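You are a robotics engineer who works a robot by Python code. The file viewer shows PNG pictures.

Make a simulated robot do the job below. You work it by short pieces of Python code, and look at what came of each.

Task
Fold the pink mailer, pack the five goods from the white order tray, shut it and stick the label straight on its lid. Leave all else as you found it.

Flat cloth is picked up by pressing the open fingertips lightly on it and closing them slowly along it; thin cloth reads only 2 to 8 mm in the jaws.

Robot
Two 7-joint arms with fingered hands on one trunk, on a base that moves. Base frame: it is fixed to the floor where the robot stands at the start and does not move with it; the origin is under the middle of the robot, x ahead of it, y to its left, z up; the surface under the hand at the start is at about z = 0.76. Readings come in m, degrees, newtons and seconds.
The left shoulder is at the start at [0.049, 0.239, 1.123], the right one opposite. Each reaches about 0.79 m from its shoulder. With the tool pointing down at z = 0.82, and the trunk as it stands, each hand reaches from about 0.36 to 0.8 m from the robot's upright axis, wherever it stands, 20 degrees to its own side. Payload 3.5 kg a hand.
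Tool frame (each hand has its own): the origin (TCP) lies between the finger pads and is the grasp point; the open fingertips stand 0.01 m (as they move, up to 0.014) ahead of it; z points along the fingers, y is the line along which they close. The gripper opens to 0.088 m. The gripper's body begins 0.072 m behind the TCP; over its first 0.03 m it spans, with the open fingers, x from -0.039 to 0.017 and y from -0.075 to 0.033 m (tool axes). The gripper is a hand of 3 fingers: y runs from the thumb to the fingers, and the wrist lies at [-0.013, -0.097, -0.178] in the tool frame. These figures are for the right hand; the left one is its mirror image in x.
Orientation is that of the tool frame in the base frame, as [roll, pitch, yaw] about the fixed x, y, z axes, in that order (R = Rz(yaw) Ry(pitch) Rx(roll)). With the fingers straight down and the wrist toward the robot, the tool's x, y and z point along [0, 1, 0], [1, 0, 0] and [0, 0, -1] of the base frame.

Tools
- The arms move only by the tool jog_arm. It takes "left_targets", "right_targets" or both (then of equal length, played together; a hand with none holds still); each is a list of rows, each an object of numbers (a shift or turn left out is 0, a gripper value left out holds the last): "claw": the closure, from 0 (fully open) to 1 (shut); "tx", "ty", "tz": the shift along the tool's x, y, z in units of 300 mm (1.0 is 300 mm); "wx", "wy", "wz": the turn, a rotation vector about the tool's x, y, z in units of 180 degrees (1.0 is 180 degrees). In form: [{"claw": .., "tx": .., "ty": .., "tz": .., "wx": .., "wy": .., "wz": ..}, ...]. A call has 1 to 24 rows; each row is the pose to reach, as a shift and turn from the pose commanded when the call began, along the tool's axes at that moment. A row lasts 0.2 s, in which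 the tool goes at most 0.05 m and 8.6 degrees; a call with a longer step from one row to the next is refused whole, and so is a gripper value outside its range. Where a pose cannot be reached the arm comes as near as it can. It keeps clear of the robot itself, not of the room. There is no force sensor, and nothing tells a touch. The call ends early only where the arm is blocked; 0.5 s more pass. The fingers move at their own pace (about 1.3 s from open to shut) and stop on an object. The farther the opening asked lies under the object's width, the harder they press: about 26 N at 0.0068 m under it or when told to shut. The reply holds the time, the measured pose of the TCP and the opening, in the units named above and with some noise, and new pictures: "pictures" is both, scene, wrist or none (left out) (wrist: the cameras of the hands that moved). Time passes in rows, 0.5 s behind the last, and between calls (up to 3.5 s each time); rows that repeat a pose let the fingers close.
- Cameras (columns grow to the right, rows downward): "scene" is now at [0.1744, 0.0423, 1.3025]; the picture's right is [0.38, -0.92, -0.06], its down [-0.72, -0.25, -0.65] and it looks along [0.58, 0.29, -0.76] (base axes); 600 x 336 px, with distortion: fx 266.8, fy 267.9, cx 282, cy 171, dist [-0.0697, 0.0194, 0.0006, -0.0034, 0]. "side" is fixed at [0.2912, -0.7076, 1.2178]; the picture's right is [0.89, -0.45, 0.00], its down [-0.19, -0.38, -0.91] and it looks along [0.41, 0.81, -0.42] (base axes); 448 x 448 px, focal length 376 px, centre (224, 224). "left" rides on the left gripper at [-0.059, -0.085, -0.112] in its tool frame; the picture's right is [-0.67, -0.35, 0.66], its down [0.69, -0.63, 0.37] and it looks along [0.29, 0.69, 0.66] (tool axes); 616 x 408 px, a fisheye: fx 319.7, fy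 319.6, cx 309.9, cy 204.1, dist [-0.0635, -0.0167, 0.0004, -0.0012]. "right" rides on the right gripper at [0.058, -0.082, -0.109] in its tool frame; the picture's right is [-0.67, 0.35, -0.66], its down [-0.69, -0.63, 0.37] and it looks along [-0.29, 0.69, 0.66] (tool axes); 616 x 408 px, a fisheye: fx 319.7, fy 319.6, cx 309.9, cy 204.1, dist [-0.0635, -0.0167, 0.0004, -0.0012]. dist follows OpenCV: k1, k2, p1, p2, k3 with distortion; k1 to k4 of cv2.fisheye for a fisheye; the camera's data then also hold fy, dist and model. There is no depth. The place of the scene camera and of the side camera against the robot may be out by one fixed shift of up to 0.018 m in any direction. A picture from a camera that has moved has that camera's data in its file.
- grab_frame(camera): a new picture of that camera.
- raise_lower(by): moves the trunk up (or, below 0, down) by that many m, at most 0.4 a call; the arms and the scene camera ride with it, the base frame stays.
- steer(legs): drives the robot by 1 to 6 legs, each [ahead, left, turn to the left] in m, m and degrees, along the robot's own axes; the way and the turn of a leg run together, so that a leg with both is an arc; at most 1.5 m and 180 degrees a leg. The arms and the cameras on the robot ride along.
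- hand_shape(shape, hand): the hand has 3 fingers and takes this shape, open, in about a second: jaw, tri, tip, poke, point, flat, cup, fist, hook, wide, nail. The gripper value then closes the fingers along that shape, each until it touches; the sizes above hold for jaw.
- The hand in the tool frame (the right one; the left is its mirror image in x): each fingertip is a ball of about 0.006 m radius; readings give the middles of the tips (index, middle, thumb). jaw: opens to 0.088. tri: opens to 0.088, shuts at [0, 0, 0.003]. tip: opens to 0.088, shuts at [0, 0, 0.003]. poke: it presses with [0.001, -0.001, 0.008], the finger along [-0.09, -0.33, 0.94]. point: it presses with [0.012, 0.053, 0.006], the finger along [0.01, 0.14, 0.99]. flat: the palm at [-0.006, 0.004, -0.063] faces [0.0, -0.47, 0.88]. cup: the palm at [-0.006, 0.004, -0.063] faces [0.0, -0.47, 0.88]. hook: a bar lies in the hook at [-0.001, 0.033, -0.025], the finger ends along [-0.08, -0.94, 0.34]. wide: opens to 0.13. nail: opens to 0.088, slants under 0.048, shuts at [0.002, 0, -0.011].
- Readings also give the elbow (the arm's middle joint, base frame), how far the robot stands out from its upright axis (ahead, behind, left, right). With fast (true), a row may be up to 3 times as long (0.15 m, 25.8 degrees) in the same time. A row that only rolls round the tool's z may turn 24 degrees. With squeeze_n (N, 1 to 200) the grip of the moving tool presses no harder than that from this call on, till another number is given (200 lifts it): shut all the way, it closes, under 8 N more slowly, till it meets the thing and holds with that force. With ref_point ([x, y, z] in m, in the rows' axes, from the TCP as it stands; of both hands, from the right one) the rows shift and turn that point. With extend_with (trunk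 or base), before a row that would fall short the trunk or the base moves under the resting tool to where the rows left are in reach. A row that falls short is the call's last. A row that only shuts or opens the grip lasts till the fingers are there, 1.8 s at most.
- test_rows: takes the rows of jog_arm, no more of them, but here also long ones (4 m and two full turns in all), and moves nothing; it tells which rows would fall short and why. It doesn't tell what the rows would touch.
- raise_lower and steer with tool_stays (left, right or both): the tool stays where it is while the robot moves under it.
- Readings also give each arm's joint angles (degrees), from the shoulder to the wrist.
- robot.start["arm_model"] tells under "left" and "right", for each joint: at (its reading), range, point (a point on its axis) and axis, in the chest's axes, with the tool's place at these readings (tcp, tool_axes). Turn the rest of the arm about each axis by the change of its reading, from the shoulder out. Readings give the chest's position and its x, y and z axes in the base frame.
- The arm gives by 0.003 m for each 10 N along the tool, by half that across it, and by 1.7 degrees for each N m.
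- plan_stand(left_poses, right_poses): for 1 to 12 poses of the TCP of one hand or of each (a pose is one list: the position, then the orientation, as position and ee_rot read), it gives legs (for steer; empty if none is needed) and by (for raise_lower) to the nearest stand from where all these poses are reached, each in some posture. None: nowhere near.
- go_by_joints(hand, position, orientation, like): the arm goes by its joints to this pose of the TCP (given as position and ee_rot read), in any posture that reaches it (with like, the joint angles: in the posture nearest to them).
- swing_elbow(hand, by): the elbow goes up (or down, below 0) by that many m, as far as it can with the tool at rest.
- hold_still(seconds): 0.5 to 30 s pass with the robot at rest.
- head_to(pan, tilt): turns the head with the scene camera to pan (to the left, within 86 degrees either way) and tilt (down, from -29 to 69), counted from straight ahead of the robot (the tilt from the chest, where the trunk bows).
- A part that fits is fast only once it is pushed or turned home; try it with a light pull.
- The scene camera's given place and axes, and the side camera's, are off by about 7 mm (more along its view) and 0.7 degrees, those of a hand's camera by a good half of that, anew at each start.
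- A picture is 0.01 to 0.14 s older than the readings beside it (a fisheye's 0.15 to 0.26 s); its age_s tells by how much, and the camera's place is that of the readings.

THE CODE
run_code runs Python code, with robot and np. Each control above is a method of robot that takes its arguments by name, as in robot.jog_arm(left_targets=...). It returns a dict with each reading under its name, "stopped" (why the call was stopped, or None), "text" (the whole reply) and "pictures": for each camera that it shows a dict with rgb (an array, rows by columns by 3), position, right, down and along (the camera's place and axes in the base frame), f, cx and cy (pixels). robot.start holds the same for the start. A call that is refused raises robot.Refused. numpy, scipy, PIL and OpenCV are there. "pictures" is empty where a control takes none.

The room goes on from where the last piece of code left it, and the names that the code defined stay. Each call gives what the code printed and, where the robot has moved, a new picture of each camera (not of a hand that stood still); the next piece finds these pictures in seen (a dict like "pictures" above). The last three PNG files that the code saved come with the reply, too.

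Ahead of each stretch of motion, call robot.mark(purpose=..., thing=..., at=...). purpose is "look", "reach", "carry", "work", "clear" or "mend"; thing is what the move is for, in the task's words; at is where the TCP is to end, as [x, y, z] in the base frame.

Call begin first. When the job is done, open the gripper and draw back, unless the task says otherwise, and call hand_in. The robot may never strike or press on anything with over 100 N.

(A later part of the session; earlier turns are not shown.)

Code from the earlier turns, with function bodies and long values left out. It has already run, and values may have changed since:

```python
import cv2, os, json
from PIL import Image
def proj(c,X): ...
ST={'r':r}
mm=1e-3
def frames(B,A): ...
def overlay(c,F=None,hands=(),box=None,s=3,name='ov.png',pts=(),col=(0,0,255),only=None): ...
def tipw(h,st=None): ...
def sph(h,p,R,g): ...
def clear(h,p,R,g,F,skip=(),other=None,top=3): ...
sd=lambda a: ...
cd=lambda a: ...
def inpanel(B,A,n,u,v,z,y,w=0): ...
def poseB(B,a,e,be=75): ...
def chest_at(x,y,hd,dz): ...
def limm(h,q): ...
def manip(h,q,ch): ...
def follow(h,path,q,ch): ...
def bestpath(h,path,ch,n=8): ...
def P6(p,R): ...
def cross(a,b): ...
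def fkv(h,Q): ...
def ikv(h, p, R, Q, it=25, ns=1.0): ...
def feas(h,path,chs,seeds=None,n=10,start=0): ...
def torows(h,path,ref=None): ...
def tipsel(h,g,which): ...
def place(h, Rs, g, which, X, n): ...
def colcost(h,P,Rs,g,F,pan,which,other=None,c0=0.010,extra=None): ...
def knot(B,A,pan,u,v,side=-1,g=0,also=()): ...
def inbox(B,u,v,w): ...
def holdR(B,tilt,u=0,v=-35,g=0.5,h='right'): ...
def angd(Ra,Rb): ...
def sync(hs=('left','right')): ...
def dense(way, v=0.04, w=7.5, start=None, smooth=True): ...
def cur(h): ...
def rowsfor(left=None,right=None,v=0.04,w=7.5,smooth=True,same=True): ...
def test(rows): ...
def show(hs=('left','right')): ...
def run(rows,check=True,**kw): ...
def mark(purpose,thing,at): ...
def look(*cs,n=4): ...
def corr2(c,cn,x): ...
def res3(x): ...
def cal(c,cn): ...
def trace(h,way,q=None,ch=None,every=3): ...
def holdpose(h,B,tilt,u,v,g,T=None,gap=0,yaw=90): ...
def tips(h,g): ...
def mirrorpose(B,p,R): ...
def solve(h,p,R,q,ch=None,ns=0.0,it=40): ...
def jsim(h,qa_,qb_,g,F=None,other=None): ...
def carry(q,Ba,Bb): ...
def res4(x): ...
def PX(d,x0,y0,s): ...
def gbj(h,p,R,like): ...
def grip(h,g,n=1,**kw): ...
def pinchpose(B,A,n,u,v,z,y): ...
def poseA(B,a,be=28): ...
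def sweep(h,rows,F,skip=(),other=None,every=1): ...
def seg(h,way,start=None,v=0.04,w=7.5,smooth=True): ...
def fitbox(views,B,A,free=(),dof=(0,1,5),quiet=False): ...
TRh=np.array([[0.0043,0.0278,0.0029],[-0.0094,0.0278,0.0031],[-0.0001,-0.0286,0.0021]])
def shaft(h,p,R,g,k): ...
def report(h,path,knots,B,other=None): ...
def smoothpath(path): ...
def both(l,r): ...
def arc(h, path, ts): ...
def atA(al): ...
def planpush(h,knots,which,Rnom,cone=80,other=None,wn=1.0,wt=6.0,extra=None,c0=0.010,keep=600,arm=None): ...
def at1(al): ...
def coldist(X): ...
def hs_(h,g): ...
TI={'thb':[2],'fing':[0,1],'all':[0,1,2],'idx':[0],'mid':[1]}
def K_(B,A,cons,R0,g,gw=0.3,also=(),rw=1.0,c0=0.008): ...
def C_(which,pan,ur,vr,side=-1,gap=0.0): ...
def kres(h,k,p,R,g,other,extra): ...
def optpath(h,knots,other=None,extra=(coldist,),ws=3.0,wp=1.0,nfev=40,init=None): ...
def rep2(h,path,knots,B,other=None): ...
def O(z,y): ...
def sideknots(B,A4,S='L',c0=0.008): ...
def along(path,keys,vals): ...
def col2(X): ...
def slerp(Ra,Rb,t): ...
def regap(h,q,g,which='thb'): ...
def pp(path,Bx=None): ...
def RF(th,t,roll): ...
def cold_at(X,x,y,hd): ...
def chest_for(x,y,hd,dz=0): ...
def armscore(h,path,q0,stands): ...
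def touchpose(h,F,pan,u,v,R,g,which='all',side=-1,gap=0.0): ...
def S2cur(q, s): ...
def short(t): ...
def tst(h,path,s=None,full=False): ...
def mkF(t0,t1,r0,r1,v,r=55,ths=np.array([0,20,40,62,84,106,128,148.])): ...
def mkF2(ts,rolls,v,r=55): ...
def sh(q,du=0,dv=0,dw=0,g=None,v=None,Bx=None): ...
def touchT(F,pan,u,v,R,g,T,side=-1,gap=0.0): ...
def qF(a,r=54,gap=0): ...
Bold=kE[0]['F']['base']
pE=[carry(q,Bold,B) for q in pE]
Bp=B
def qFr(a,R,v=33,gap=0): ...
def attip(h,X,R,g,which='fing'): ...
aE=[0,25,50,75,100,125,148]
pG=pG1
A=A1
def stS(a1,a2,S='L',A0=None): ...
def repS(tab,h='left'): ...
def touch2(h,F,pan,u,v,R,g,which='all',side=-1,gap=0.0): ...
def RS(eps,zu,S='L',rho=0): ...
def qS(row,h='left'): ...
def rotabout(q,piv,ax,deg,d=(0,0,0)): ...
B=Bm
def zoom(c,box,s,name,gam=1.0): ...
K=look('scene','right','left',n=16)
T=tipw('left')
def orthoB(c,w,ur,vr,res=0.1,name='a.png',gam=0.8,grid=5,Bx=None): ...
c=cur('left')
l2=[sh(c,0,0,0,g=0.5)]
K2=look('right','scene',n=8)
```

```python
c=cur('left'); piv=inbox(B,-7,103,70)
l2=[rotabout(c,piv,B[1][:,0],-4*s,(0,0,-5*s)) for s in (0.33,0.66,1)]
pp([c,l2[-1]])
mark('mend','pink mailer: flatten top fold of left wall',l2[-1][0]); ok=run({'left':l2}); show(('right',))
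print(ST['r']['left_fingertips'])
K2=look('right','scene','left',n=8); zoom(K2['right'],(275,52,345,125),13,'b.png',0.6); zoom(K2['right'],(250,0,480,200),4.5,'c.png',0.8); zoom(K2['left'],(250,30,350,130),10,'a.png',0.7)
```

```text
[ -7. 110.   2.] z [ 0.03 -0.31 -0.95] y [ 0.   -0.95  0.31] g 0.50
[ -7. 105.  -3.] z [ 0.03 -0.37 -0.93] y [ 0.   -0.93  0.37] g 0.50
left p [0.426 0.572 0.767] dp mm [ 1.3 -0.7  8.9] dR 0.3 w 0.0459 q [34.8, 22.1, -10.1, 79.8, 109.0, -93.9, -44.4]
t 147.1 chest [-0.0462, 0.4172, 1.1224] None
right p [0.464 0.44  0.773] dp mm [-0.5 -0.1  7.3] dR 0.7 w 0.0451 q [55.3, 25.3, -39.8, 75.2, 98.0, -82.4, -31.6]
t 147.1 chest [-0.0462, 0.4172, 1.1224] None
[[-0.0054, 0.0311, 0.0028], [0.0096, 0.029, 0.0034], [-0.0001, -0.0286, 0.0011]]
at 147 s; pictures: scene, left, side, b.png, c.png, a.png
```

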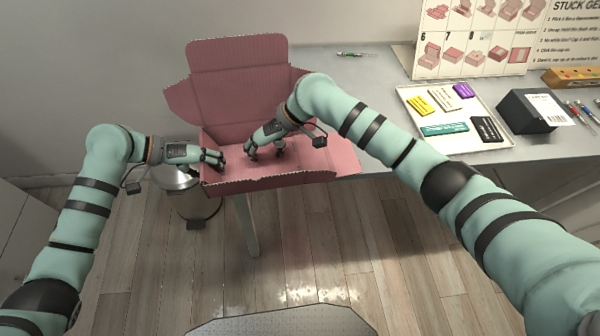

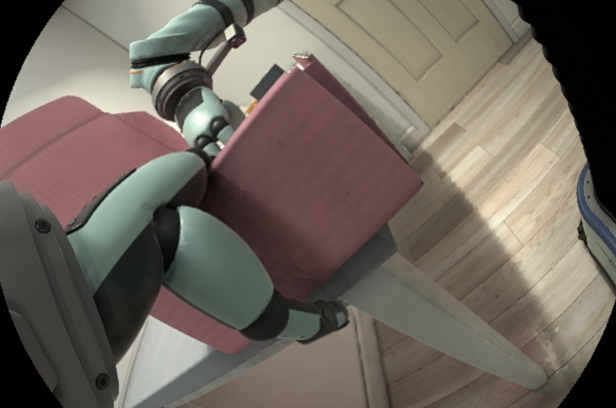

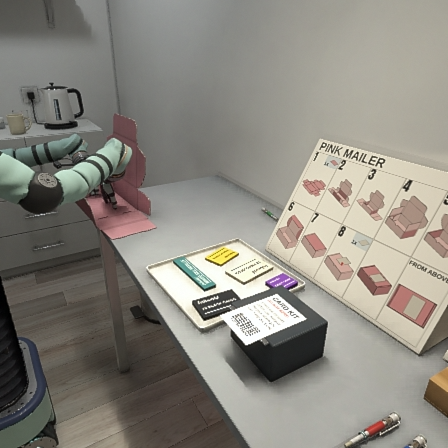

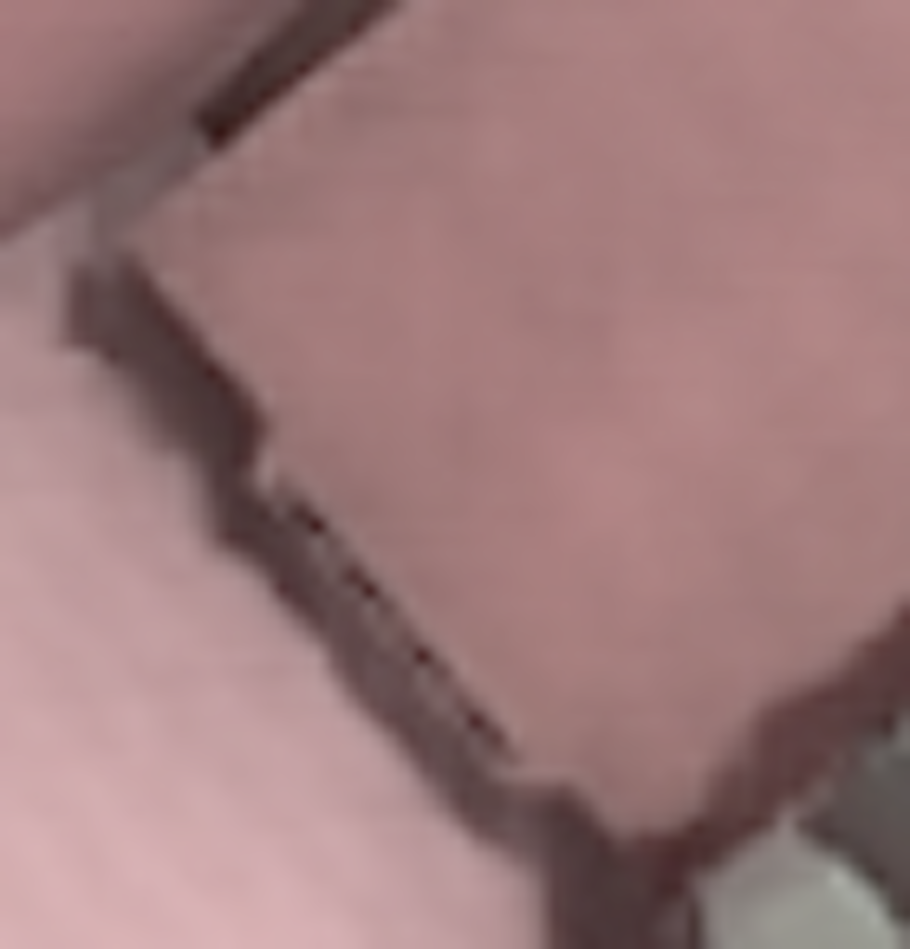

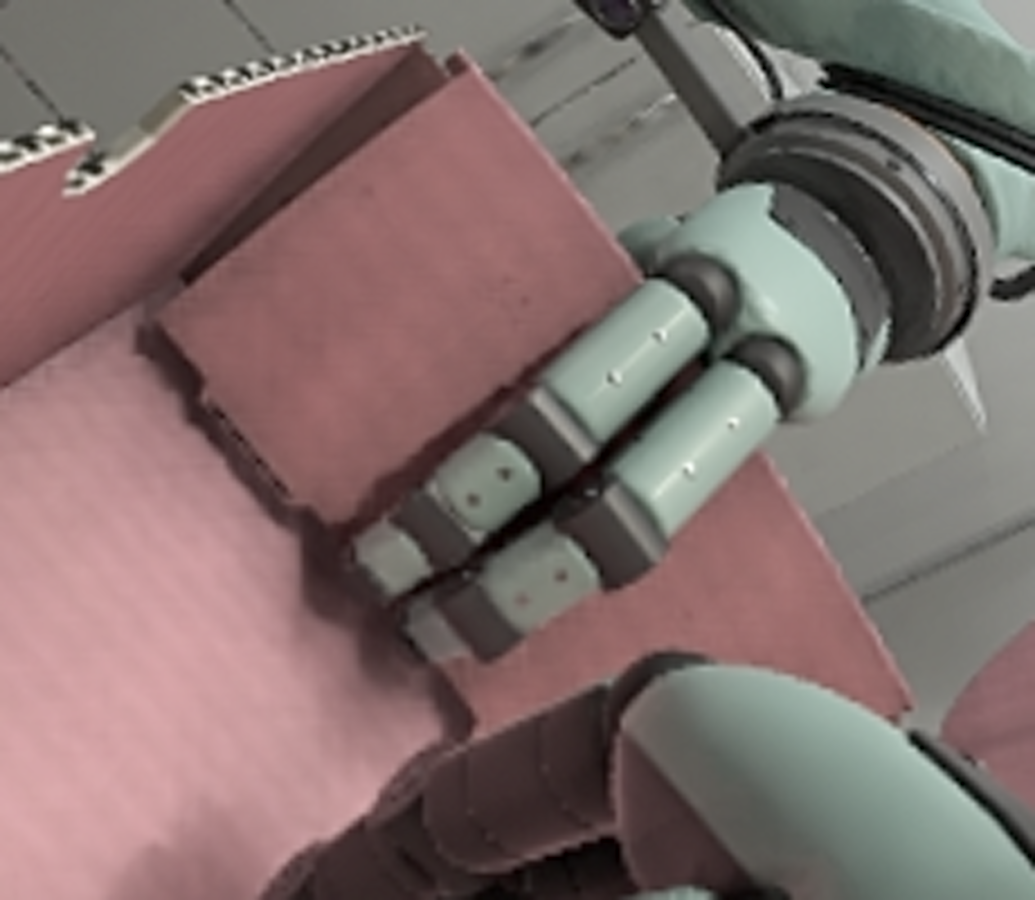

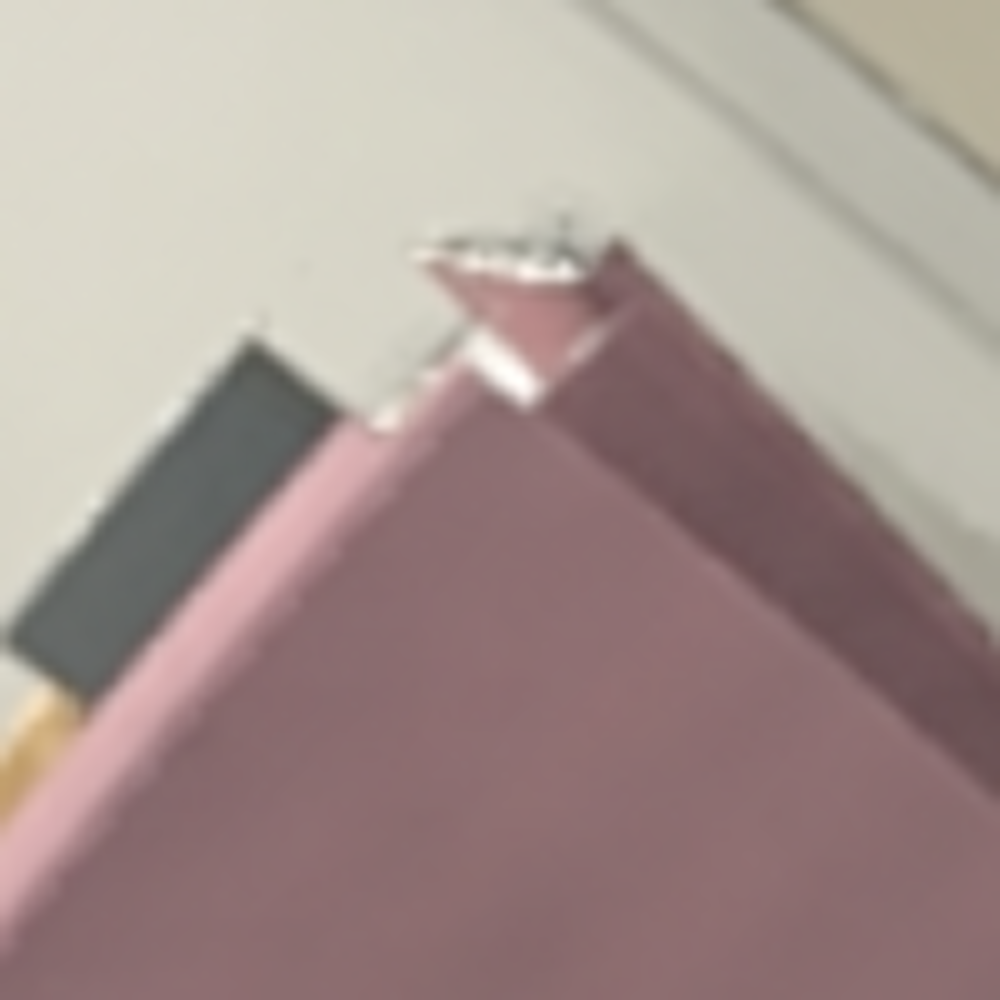

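```python
c=cur('left'); Rt=RS(-73,0.03)
l2=[(inbox(B,-7,106,5),slerp(c[1],Rt,0.4),0.6),(inbox(B,-7,107,13),Rt,0.75),(inbox(B,-7,108,13),Rt,0.9),(inbox(B,-7,108.5,13),Rt,1.0),(inbox(B,-7,108.5,13),Rt,1.0),(inbox(B,-7,108.5,13),Rt,1.0)]
mark('mend','pink mailer: press left tabs into slots',l2[-1][0]); ok=run({'left':l2},squeeze_n=200); print(ST['r']['left_fingertips'])
K1=look('right',n=8); zoom(K1['right'],(275,52,345,125),13,'a.png',0.6)
if ST['r']['left_gripper_width']<0.0135:
    l2=[(inbox(B,-7,108.5,w),Rt,1.0) for w in (12,10,7,4,1)]
    ok=run({'left':l2},squeeze_n=6); show(('right',)); print(ST['r']['left_fingertips'])
    K2=look('right',n=8); zoom(K2['right'],(275,52,345,125),13,'b.png',0.6); zoom(K2['right'],(250,0,480,200),4.5,'c.png',0.8)
```

```text
left p [0.425 0.579 0.775] dp mm [0.4 2.1 0.3] dR 1.7 w 0.0134 q [35.7, 23.9, -12.2, 84.2, 104.9, -96.0, -37.3]
t 149.2 chest [-0.043, 0.4177, 1.123] None
[[-0.0049, 0.0094, 0.0016], [0.0087, 0.01, 0.0013], [-0.001, -0.0069, -0.0003]]
left p [0.425 0.576 0.769] dp mm [ 1.  -1.   6.5] dR 1.0 w 0.0157 q [35.8, 23.3, -12.0, 82.5, 105.2, -95.4, -39.2]
t 150.7 chest [-0.0463, 0.4167, 1.1231] None
right p [0.465 0.439 0.773] dp mm [ 0.1 -1.5  7.2] dR 0.7 w 0.044 q [55.1, 25.4, -39.8, 75.4, 98.2, -82.3, -31.6]
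t 150.7 chest [-0.0463, 0.4167, 1.1231] None
[[-0.0052, 0.012, 0.0029], [0.0086, 0.012, 0.002], [0.0003, -0.0112, 0.002]]
at 151 s; pictures: scene, left, side, a.png, b.png, c.png
```

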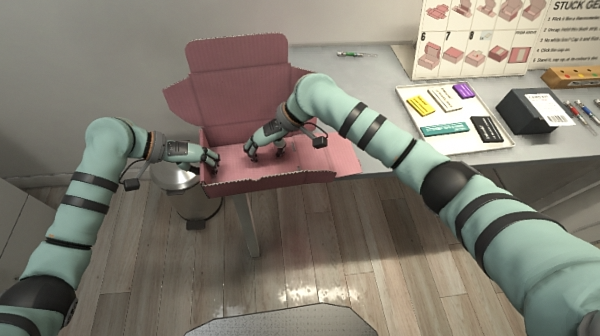

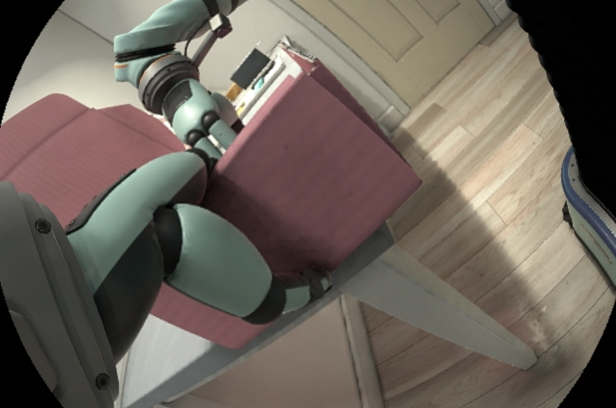

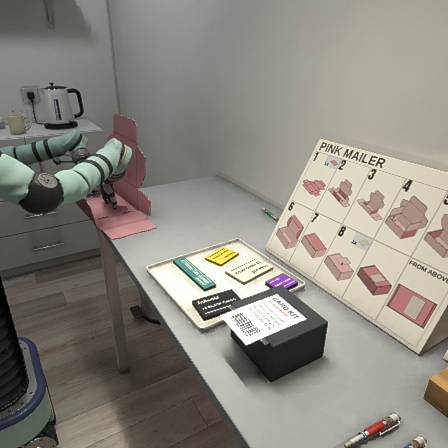

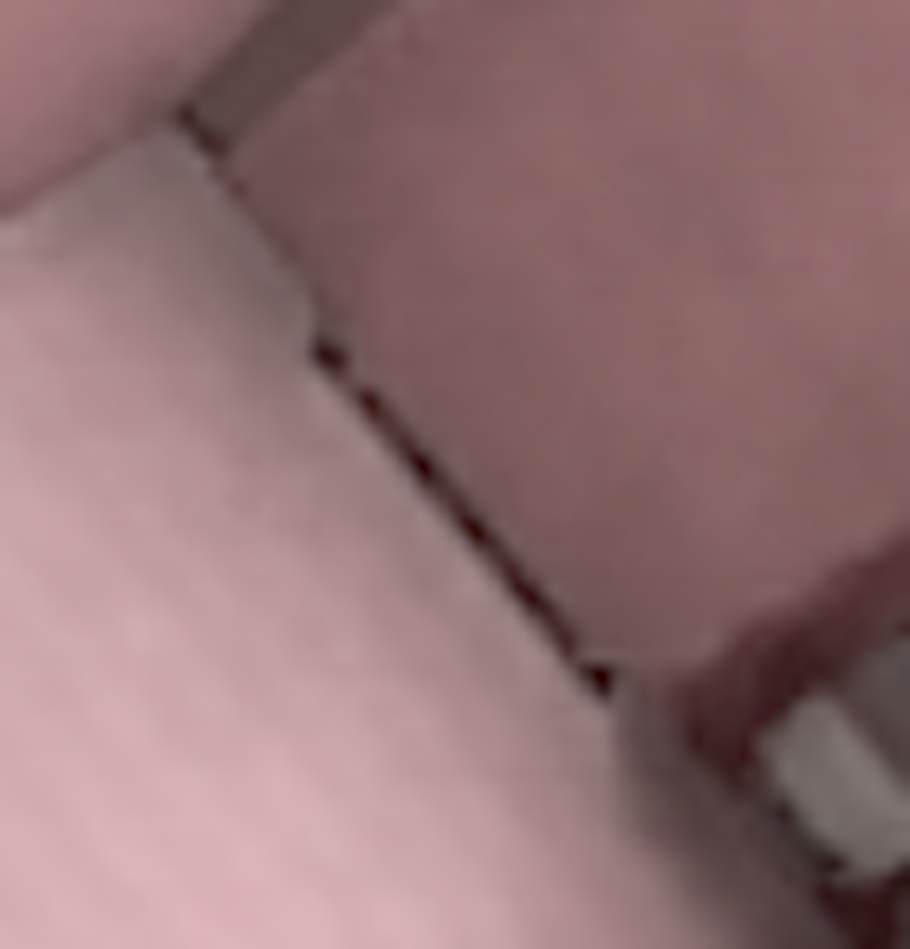

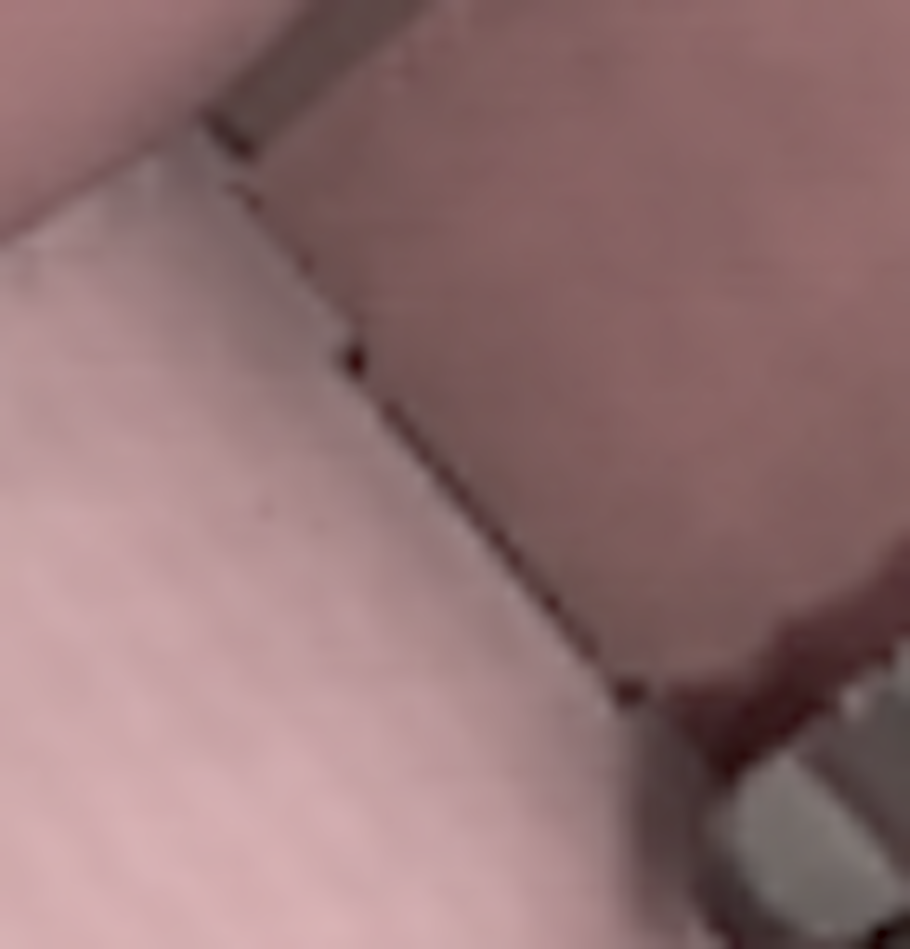

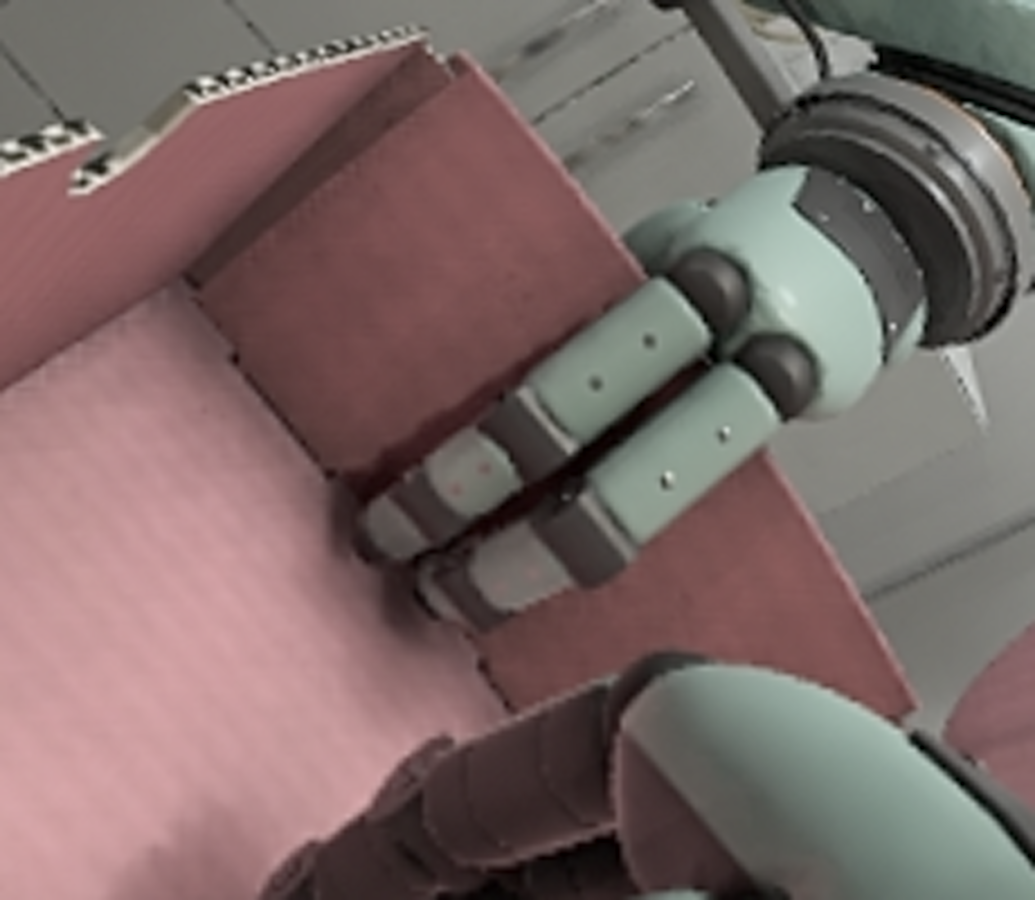

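```python
c=cur('left')
l2=[sh(c,0,0,0,g=0.82),sh(c,0,0,0,g=0.7),sh(c,0,0,0,g=0.6)]
mark('work','pink mailer: test left tabs',l2[-1][0]); ok=run({'left':l2}); show(('right',))
print(ST['r']['left_fingertips'])
K2=look('right','scene',n=8); zoom(K2['right'],(275,52,345,125),13,'b.png',0.6); zoom(K2['scene'],(185,115,255,205),10,'a.png',0.7)
```

```text
left p [0.426 0.576 0.768] dp mm [ 1.4 -0.8  5.7] dR 0.4 w 0.0357 q [35.6, 23.1, -11.7, 82.2, 105.6, -95.4, -40.0]
t 152.6 chest [-0.0465, 0.4185, 1.1222] None
right p [0.464 0.44  0.773] dp mm [-0.5 -0.1  7.3] dR 0.7 w 0.0439 q [55.2, 25.4, -39.8, 75.4, 98.2, -82.4, -31.6]
t 152.6 chest [-0.0465, 0.4185, 1.1222] None
[[-0.0046, 0.0279, 0.0043], [0.0085, 0.0234, 0.003], [-0.0003, -0.0236, 0.0029]]
at 153 s; pictures: scene, left, side, b.png, a.png
```

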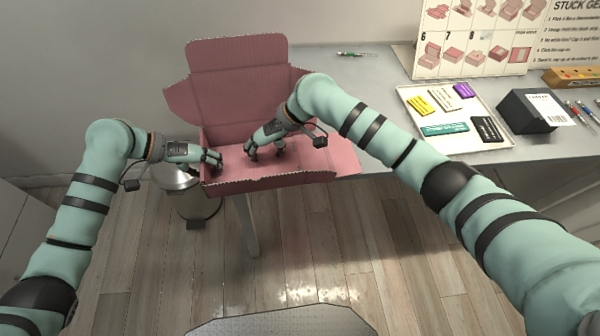

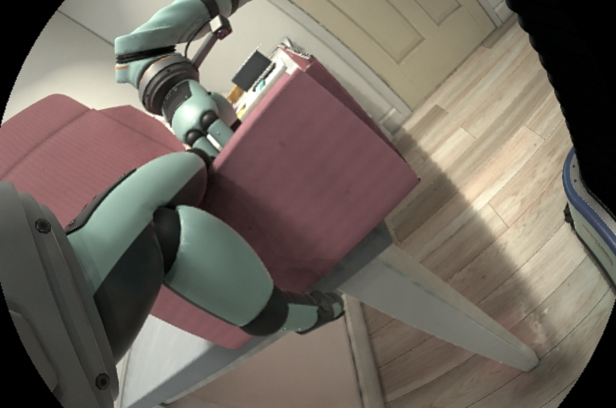

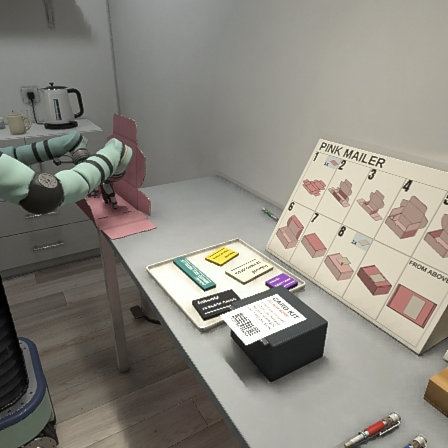

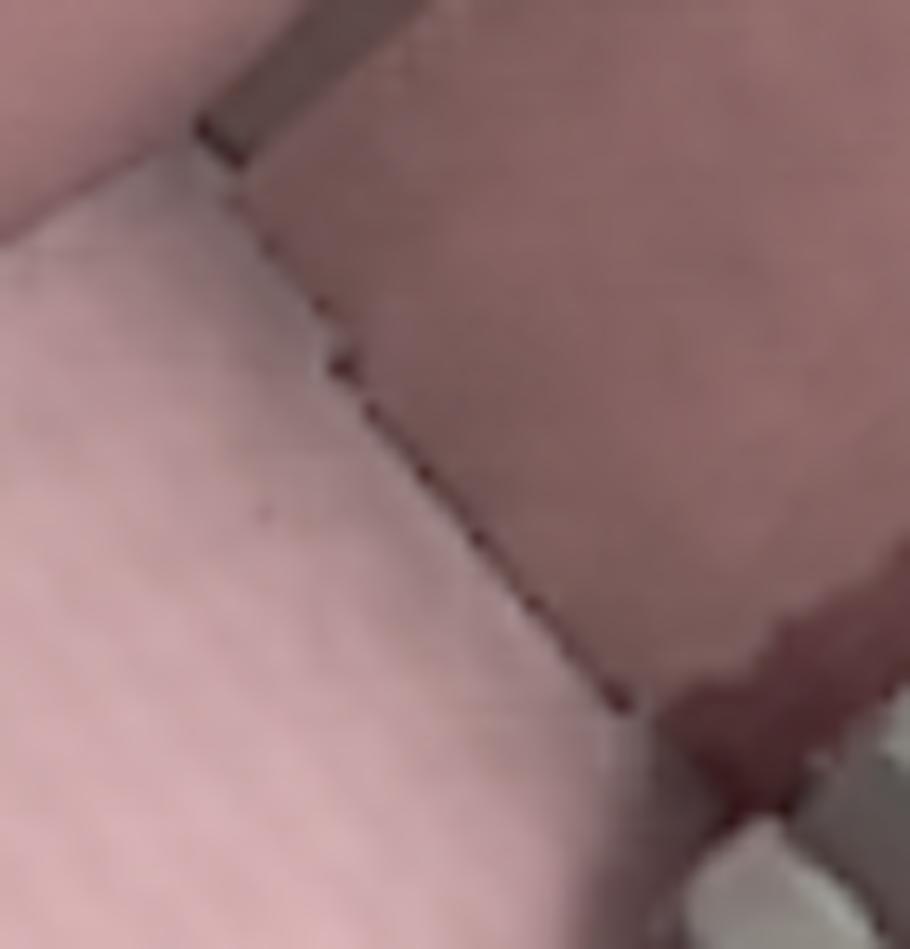

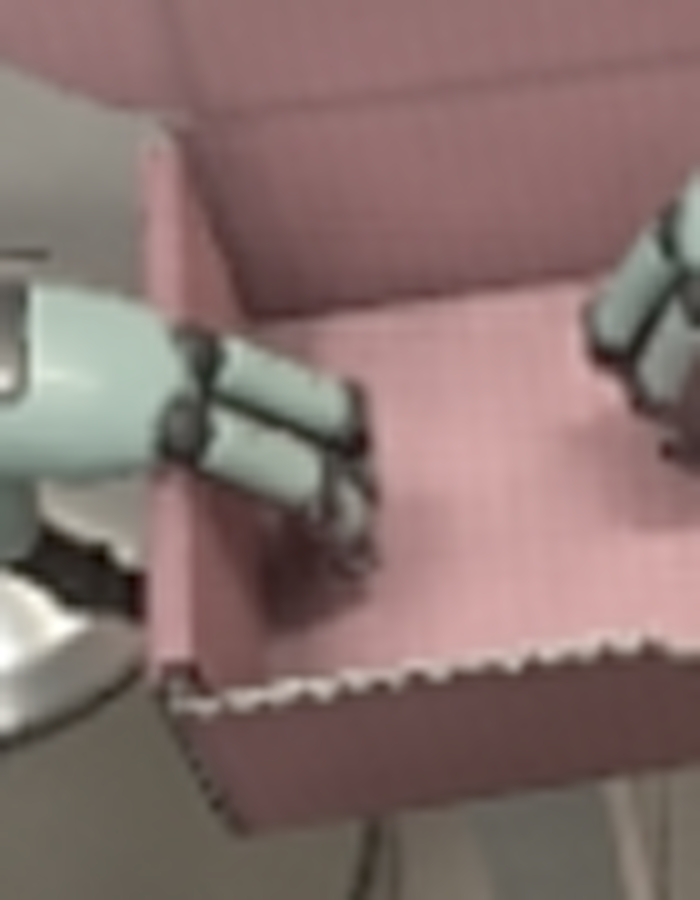

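```python
c=cur('left')
l2=[sh(c,0,0,d) for d in (3,6,9,14,20)]
mark('clear','pink mailer: left side wall',l2[-1][0]); ok=run({'left':l2}); show(('right',))
print(ST['r']['left_fingertips'])
K2=look('right','scene',n=8); zoom(K2['right'],(275,52,345,125),13,'b.png',0.6); zoom(K2['scene'],(185,115,255,205),10,'a.png',0.7)
```

```text
left p [0.425 0.577 0.783] dp mm [ 0.6 -0.3  0.3] dR 0.1 w 0.0335 q [35.7, 24.4, -11.8, 84.7, 107.0, -95.9, -37.6]
t 154.1 chest [-0.0433, 0.4193, 1.1217] None
right p [0.465 0.44  0.773] dp mm [ 0.3 -0.4  6.9] dR 0.5 w 0.0443 q [55.1, 25.6, -39.7, 75.8, 98.2, -82.4, -31.4]
t 154.1 chest [-0.0433, 0.4193, 1.1217] None
[[-0.0049, 0.0239, 0.0043], [0.0085, 0.0234, 0.003], [-0.0003, -0.0236, 0.0029]]
at 154 s; pictures: scene, left, side, b.png, a.png
```

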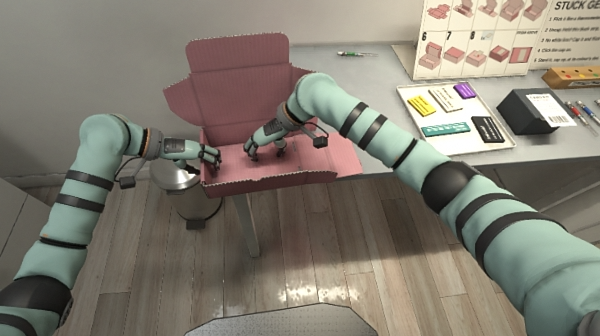

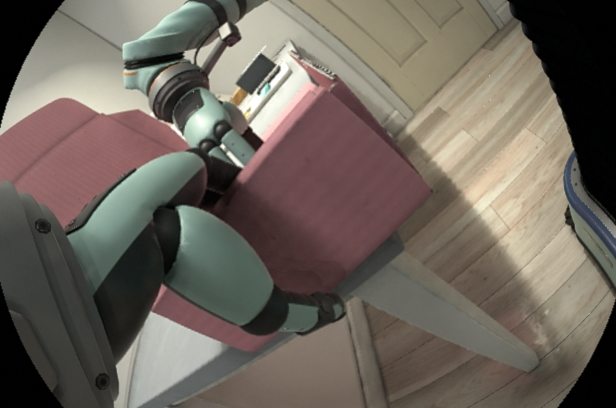

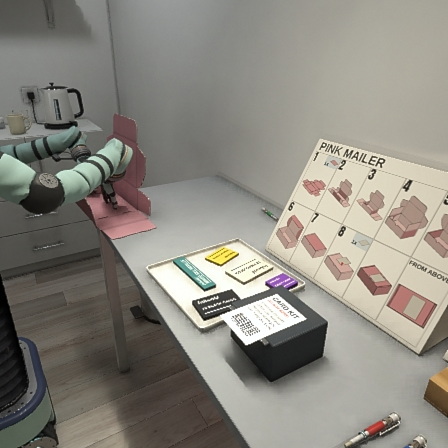

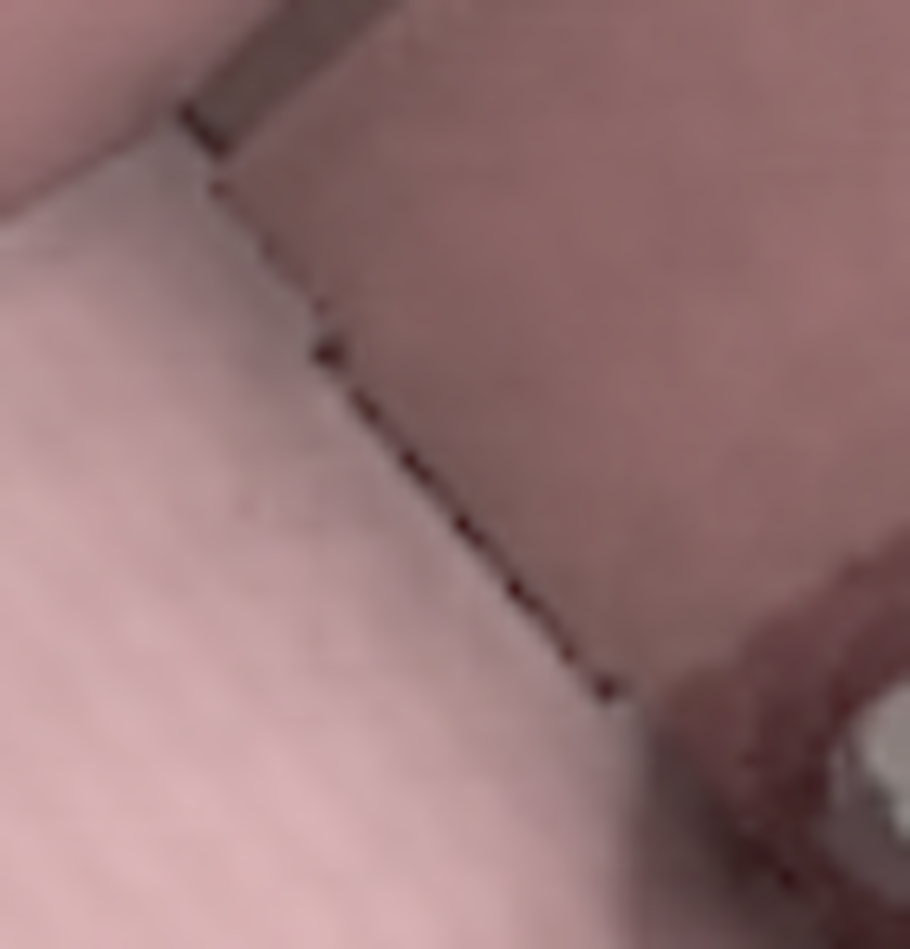

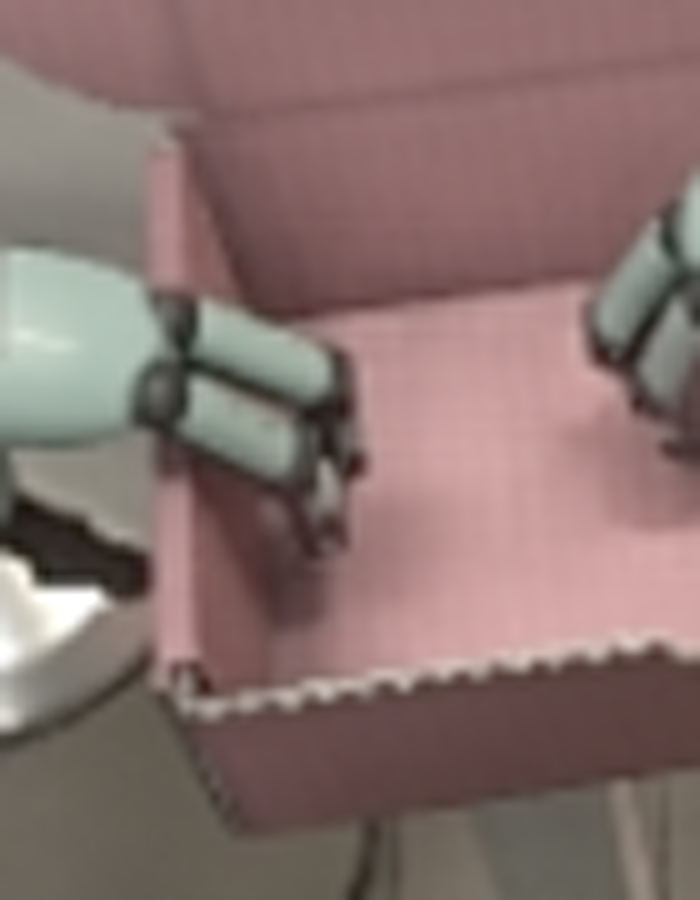

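```python
Bprev=B; B=(inbox(B,-1,-0.5,0),B[1])
A={**A,'front':85,'back':85,'lid':1.5,'oL':90,'sL':90,'iL':90,'efL':90,'ebL':90,'efR':-7,'ebR':-6}
F=frames(B,A)
K=look('scene'); overlay(K['scene'],F,box=(130,10,390,220),s=4,name='a.png')
TLh=TRh*np.array([-1,1,1])
qhL=holdpose('left',B,4,12,36,0.5,TLh,-0.005); HLs=sph('left',*qhL); pp([qhL]); print(clear('left',*qhL,F,skip=('base','table')))
def mirq(q,Bsrc):
    q=carry(q,Bsrc,B); p,R=mirrorpose(B,q[0],q[1]); return (p,R,q[2])
BE=Bp                      # box pose for which pE was carried
pER=[mirq(q,BE) for q in pE]
BG=(pG[0][0]*0,None)
Bg=None
# pG was carried to the fit made just before it was run
pG0=[carry(q,Bp,Bold) for q in pG]
print('check pG in old frame'); 
tabG=[((119,151,32),(-0.17,-0.91,-0.37),(0.98,-0.17,-0.02),0.32),((99,148,34),(-0.17,-0.91,-0.37),(0.98,-0.17,-0.02),0.30),((82,138,36),(-0.17,-0.92,-0.36),(0.99,-0.17,-0.02),0.30),((69,122,37),(-0.16,-0.92,-0.35),(0.99,-0.17,-0.01),0.31),((63,103,38),(-0.16,-0.93,-0.33),(0.99,-0.17,0),0.36),((60,84,40),(-0.17,-0.94,-0.31),(0.98,-0.18,0.01),0.55),((66,72,39),(-0.13,-0.95,-0.28),(0.99,-0.15,0.03),0.69)]
m_=np.array([1,-1,1.])
pGR=[(inbox(B,*(np.array(p)*m_)),O(np.array(z)*m_,np.array(y)*m_),g) for p,z,y,g in tabG]
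pp(pER); pp(pGR)
Rc=cur('right')
print(tst('right',[sh(Rc,0,-10,100),(inbox(B,30,-200,90),slerp(Rc[1],pGR[0][1],0.6),0.3),sh(pGR[0],10,-50,0)]+pGR+[sh(pGR[2],0,-40,10),(inbox(B,-60,-220,60),slerp(pGR[0][1],pER[0][1],0.5),0.3),sh(pER[0],-20,-30,0)]+pER,full=True))
```

```text
[12. 36.  4.] z [ 0.07 -0.02 -1.  ] y [ 0.   -1.    0.02] g 0.50
[(21.5, 'dL', 'wr'), (23.7, 'lid', 'flg'), (24.1, 'dL', 'flg')]
check pG in old frame
[-119. -144.   29.] z [ 0.35 -0.   -0.94] y [ 0.87 -0.36  0.33] g 0.27
[-101. -145.   28.] z [ 0.33  0.06 -0.94] y [ 0.92 -0.24  0.3 ] g 0.29
[ -84. -140.   30.] z [ 0.32  0.14 -0.94] y [ 0.94 -0.17  0.3 ] g 0.30
[ -71. -127.   32.] z [ 0.33  0.25 -0.91] y [ 0.94 -0.14  0.3 ] g 0.31
[ -62. -106.   34.] z [ 0.36  0.35 -0.86] y [ 0.93 -0.17  0.32] g 0.35
[-59. -85.  38.] z [ 0.44  0.44 -0.78] y [ 0.9  -0.27  0.35] g 0.53
[-64. -71.  39.] z [ 0.38  0.48 -0.79] y [ 0.93 -0.19  0.33] g 0.67
[ 119. -151.   32.] z [-0.17  0.91 -0.37] y [ 0.98  0.18 -0.02] g 0.32
[  99. -148.   34.] z [-0.17  0.91 -0.37] y [ 0.98  0.18 -0.02] g 0.30
[  82. -138.   36.] z [-0.17  0.92 -0.36] y [ 0.98  0.17 -0.02] g 0.30
[  69. -122.   37.] z [-0.16  0.92 -0.35] y [ 0.99  0.17 -0.01] g 0.31
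[  63. -103.   38.] z [-0.16  0.93 -0.33] y [ 0.99  0.17 -0.  ] g 0.36
[ 60. -84.  40.] z [-0.17  0.94 -0.31] y [0.98 0.18 0.01] g 0.55
[ 66. -72.  39.] z [-0.13  0.95 -0.28] y [0.99 0.14 0.03] g 0.69
right hand would fall short: row 3 (row 3: the arm is stretched; short by 0.017 m and 5.0 degrees; another posture of the arm reaches the last pose; with extend_with the robot looks for a place from which the rows are in reach)
right fingertips at the last pose, as now bent (base frame): [[0.419, 0.394, 0.809], [0.422, 0.382, 0.802], [0.367, 0.393, 0.789]]
at 154 s; pictures: scene, side, a.png
```

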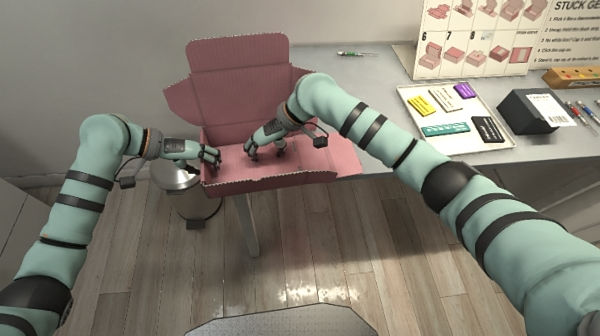

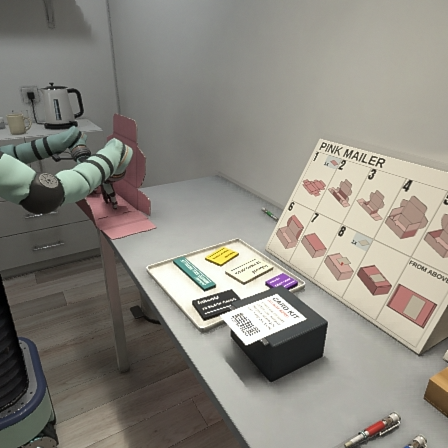

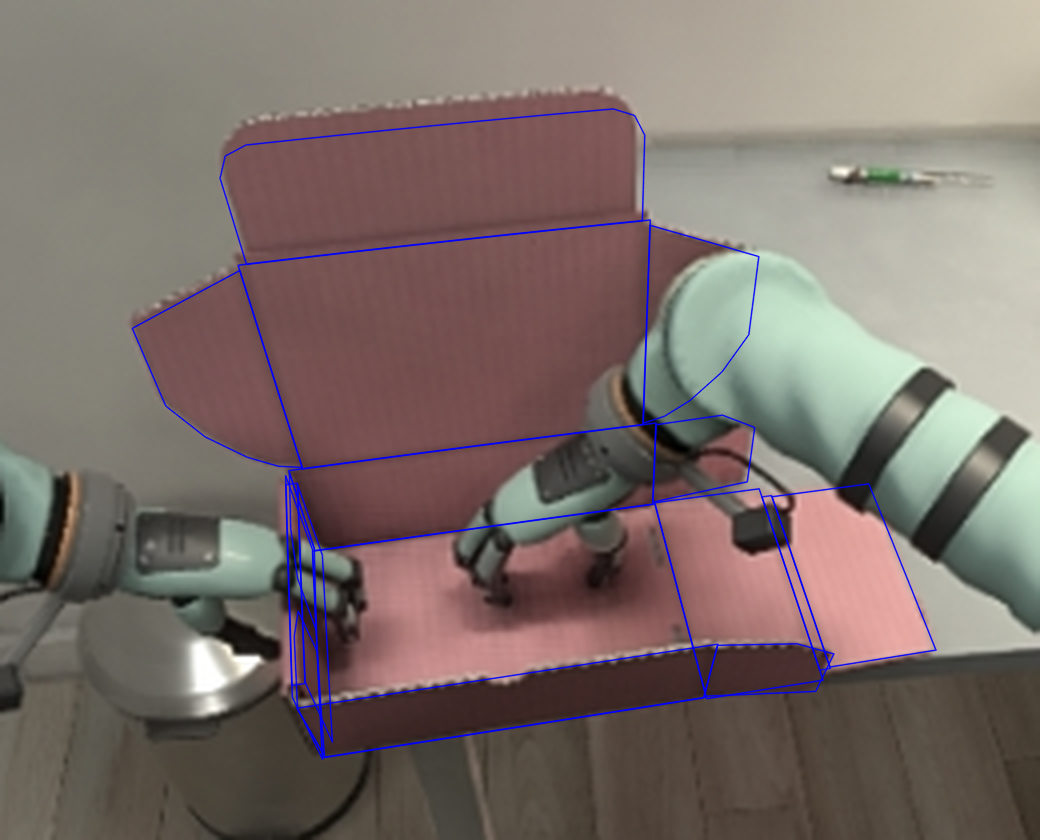

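```python
Bn=(Bprev[0]+Bprev[1]@np.array([0,0.0003,0]),Bprev[1]); pER=[carry(q,B,Bn) for q in pER]; pGR=[carry(q,B,Bn) for q in pGR]; B=Bn; F=frames(B,A)
qhL=holdpose('left',B,4,12,36,0.5,TLh,-0.005); HLs=sph('left',*qhL)
def reor(h,q,R,which): 
    X=q[0]+q[1]@tips(h,q[2])[TI[which]].mean(0); return attip(h,X,R,q[2],which)
R0=O((0.08,0.87,-0.48),(0.99,-0.08,0.02))
pGR2=[reor('right',q,slerp(R0,q[1],t),'thb') for q,t in zip(pGR,(0,0.35,0.7,1,1,1,1))]
for q,a in zip(pGR2,aE): print(a,clear('right',*q,frames(B,{**A,'ebR':a}),other=HLs,top=3))
Rc=cur('right'); Lc=cur('left')
wr=[sh(Rc,0,0,25,v=0.02),(inbox(B,15,-95,70),slerp(Rc[1],R0,0.2),0.4),(inbox(B,40,-180,60),slerp(Rc[1],R0,0.65),0.32),(inbox(B,112,-208,38),R0,0.32),sh(pGR2[0],12,-12,0)]
rr_=seg('right',wr); print(len(rr_),sweep('right',{'right':rr_[1:]},F))
wl=[sh(Lc,0,6,45,g=0.55),(inbox(B,2,95,100),slerp(Lc[1],qhL[1],0.4),0.55),(inbox(B,10,50,88),slerp(Lc[1],qhL[1],0.9),0.5),sh(qhL,0,0,35),sh(qhL,0,0,9,v=0.015),sh(qhL,v=0.005)]
ll=seg('left',wl); print(len(ll),sweep('left',{'left':ll[:-3]},F))
rows=both(ll,rr_)
print([clear('left',*a,None,other=sph('right',*b),skip=('table',),top=3)[-1] for a,b in zip(rows['left'][:8],rows['right'])])
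def handgap(rows):
    o=[]
    for a,b in zip(rows['left'],rows['right']):
        X,r1,_=sph('left',*a); Y,r2,_=sph('right',*b); o.append(int((np.linalg.norm(X[:,None]-Y[None],axis=2)-r1[:,None]-r2[None]).min()*1000))
    return o
print(handgap(rows)); print(test(rows))
```

```text
0 [(0.3, 'ebR', 'thb'), (19.9, 'table', 'mid'), (26.8, 'oR', 'thb')]
25 [(0.4, 'ebR', 'thb'), (20.5, 'table', 'mid'), (27.4, 'oR', 'thb')]
50 [(0.6, 'ebR', 'thb'), (21.3, 'table', 'mid'), (29.4, 'oR', 'thb')]
75 [(0.1, 'ebR', 'thb'), (21.1, 'back', 'idx'), (21.1, 'ebR', 'idx')]
100 [(0.6, 'ebR', 'thb'), (12.5, 'back', 'idx'), (13.9, 'ebR', 'idx')]
125 [(-0.2, 'ebR', 'thb'), (1.1, 'back', 'idx'), (3.6, 'back', 'mid')]
148 [(-0.1, 'ebR', 'thb'), (1.4, 'back', 'idx'), (3.8, 'back', 'mid')]
17 [((3.4, 'ebR', 'mid'), 9), ((3.8, 'dR', 'mid'), 6), ((4.0, 'ebR', 'mid'), 10)]
9 [((5.1, 'iL', 'idx'), 0), ((14.5, 'base', 'thb'), 5), ((14.6, 'iL', 'thb'), 2)]
[(169.2, 'table', 'flg'), (196.0, 'table', 'flg'), (191.0, 'table', 'cam'), (172.0, 'table', 'cam'), (133.7, 'table', 'cam'), (116.7, 'table', 'cam'), (106.5, 'table', 'cam'), (101.2, 'table', 'flg')]
[64, 67, 54, 48, 56, 75, 94, 112, 127, 140, 151, 164, 179, 184, 187, 190, 163]
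every row is in reach
at 154 s; pictures: scene, side
```

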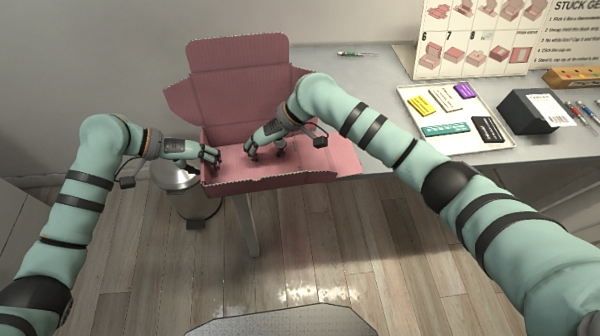

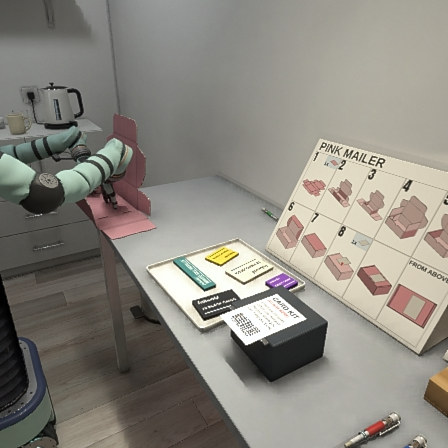

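```python
wr=[sh(Rc,0,0,25,v=0.02),(inbox(B,5,-105,65),slerp(Rc[1],R0,0.2),0.4),(inbox(B,10,-205,58),slerp(Rc[1],R0,0.65),0.32),(inbox(B,108,-214,38),R0,0.32),sh(pGR2[0],13,-12,0)]
rr_=seg('right',wr); print(len(rr_),sweep('right',{'right':rr_[1:]},F))
wl=[sh(Lc,0,-2,45,g=0.52,v=0.03),(inbox(B,2,92,104),slerp(Lc[1],qhL[1],0.4),0.52),(inbox(B,10,48,90),slerp(Lc[1],qhL[1],0.9),0.5),sh(qhL,0,0,35),sh(qhL,0,0,9,v=0.015),sh(qhL,v=0.005)]
ll=seg('left',wl); print(len(ll),sweep('left',{'left':ll[:-3]},F))
rows=both(ll,rr_); print(handgap(rows))
if min(handgap(rows))>25 and sweep('right',{'right':rr_[1:]},F)[0][0][0]>5:
    mark('reach','pink mailer: back-right ear (left hand holds the base)',rr_[-1][0]); run(rows)
    K=look('scene','right','left'); overlay(K['right'],F,s=1.5,name='b.png'); overlay(K['left'],F,s=1.5,name='c.png')
```

```text
18 [((6.9, 'ebR', 'thb'), 16), ((20.5, 'ebR', 'idx'), 12), ((23.2, 'table', 'mid'), 15)]
9 [((10.3, 'iL', 'idx'), 0), ((13.4, 'oL', 'thb'), 1), ((16.8, 'base', 'thb'), 5)]
[55, 63, 67, 54, 64, 85, 107, 127, 144, 157, 166, 171, 178, 189, 194, 194, 193, 163]
left p [0.456 0.508 0.772] dp mm [ 2.7 -0.1  6.1] dR 0.8 w 0.0438 q [47.4, 18.5, -25.5, 80.0, 87.8, -93.3, -25.1]
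right p [0.604 0.319 0.793] dp mm [ 0.8 -1.  -1.9] dR 0.3 w 0.0597 q [44.3, 31.3, -20.6, 57.0, 113.3, -44.9, 11.1]
t 159.0 chest [-0.0419, 0.4191, 1.1228] None
at 159 s; pictures: scene, right, left, side, b.png, c.png
```

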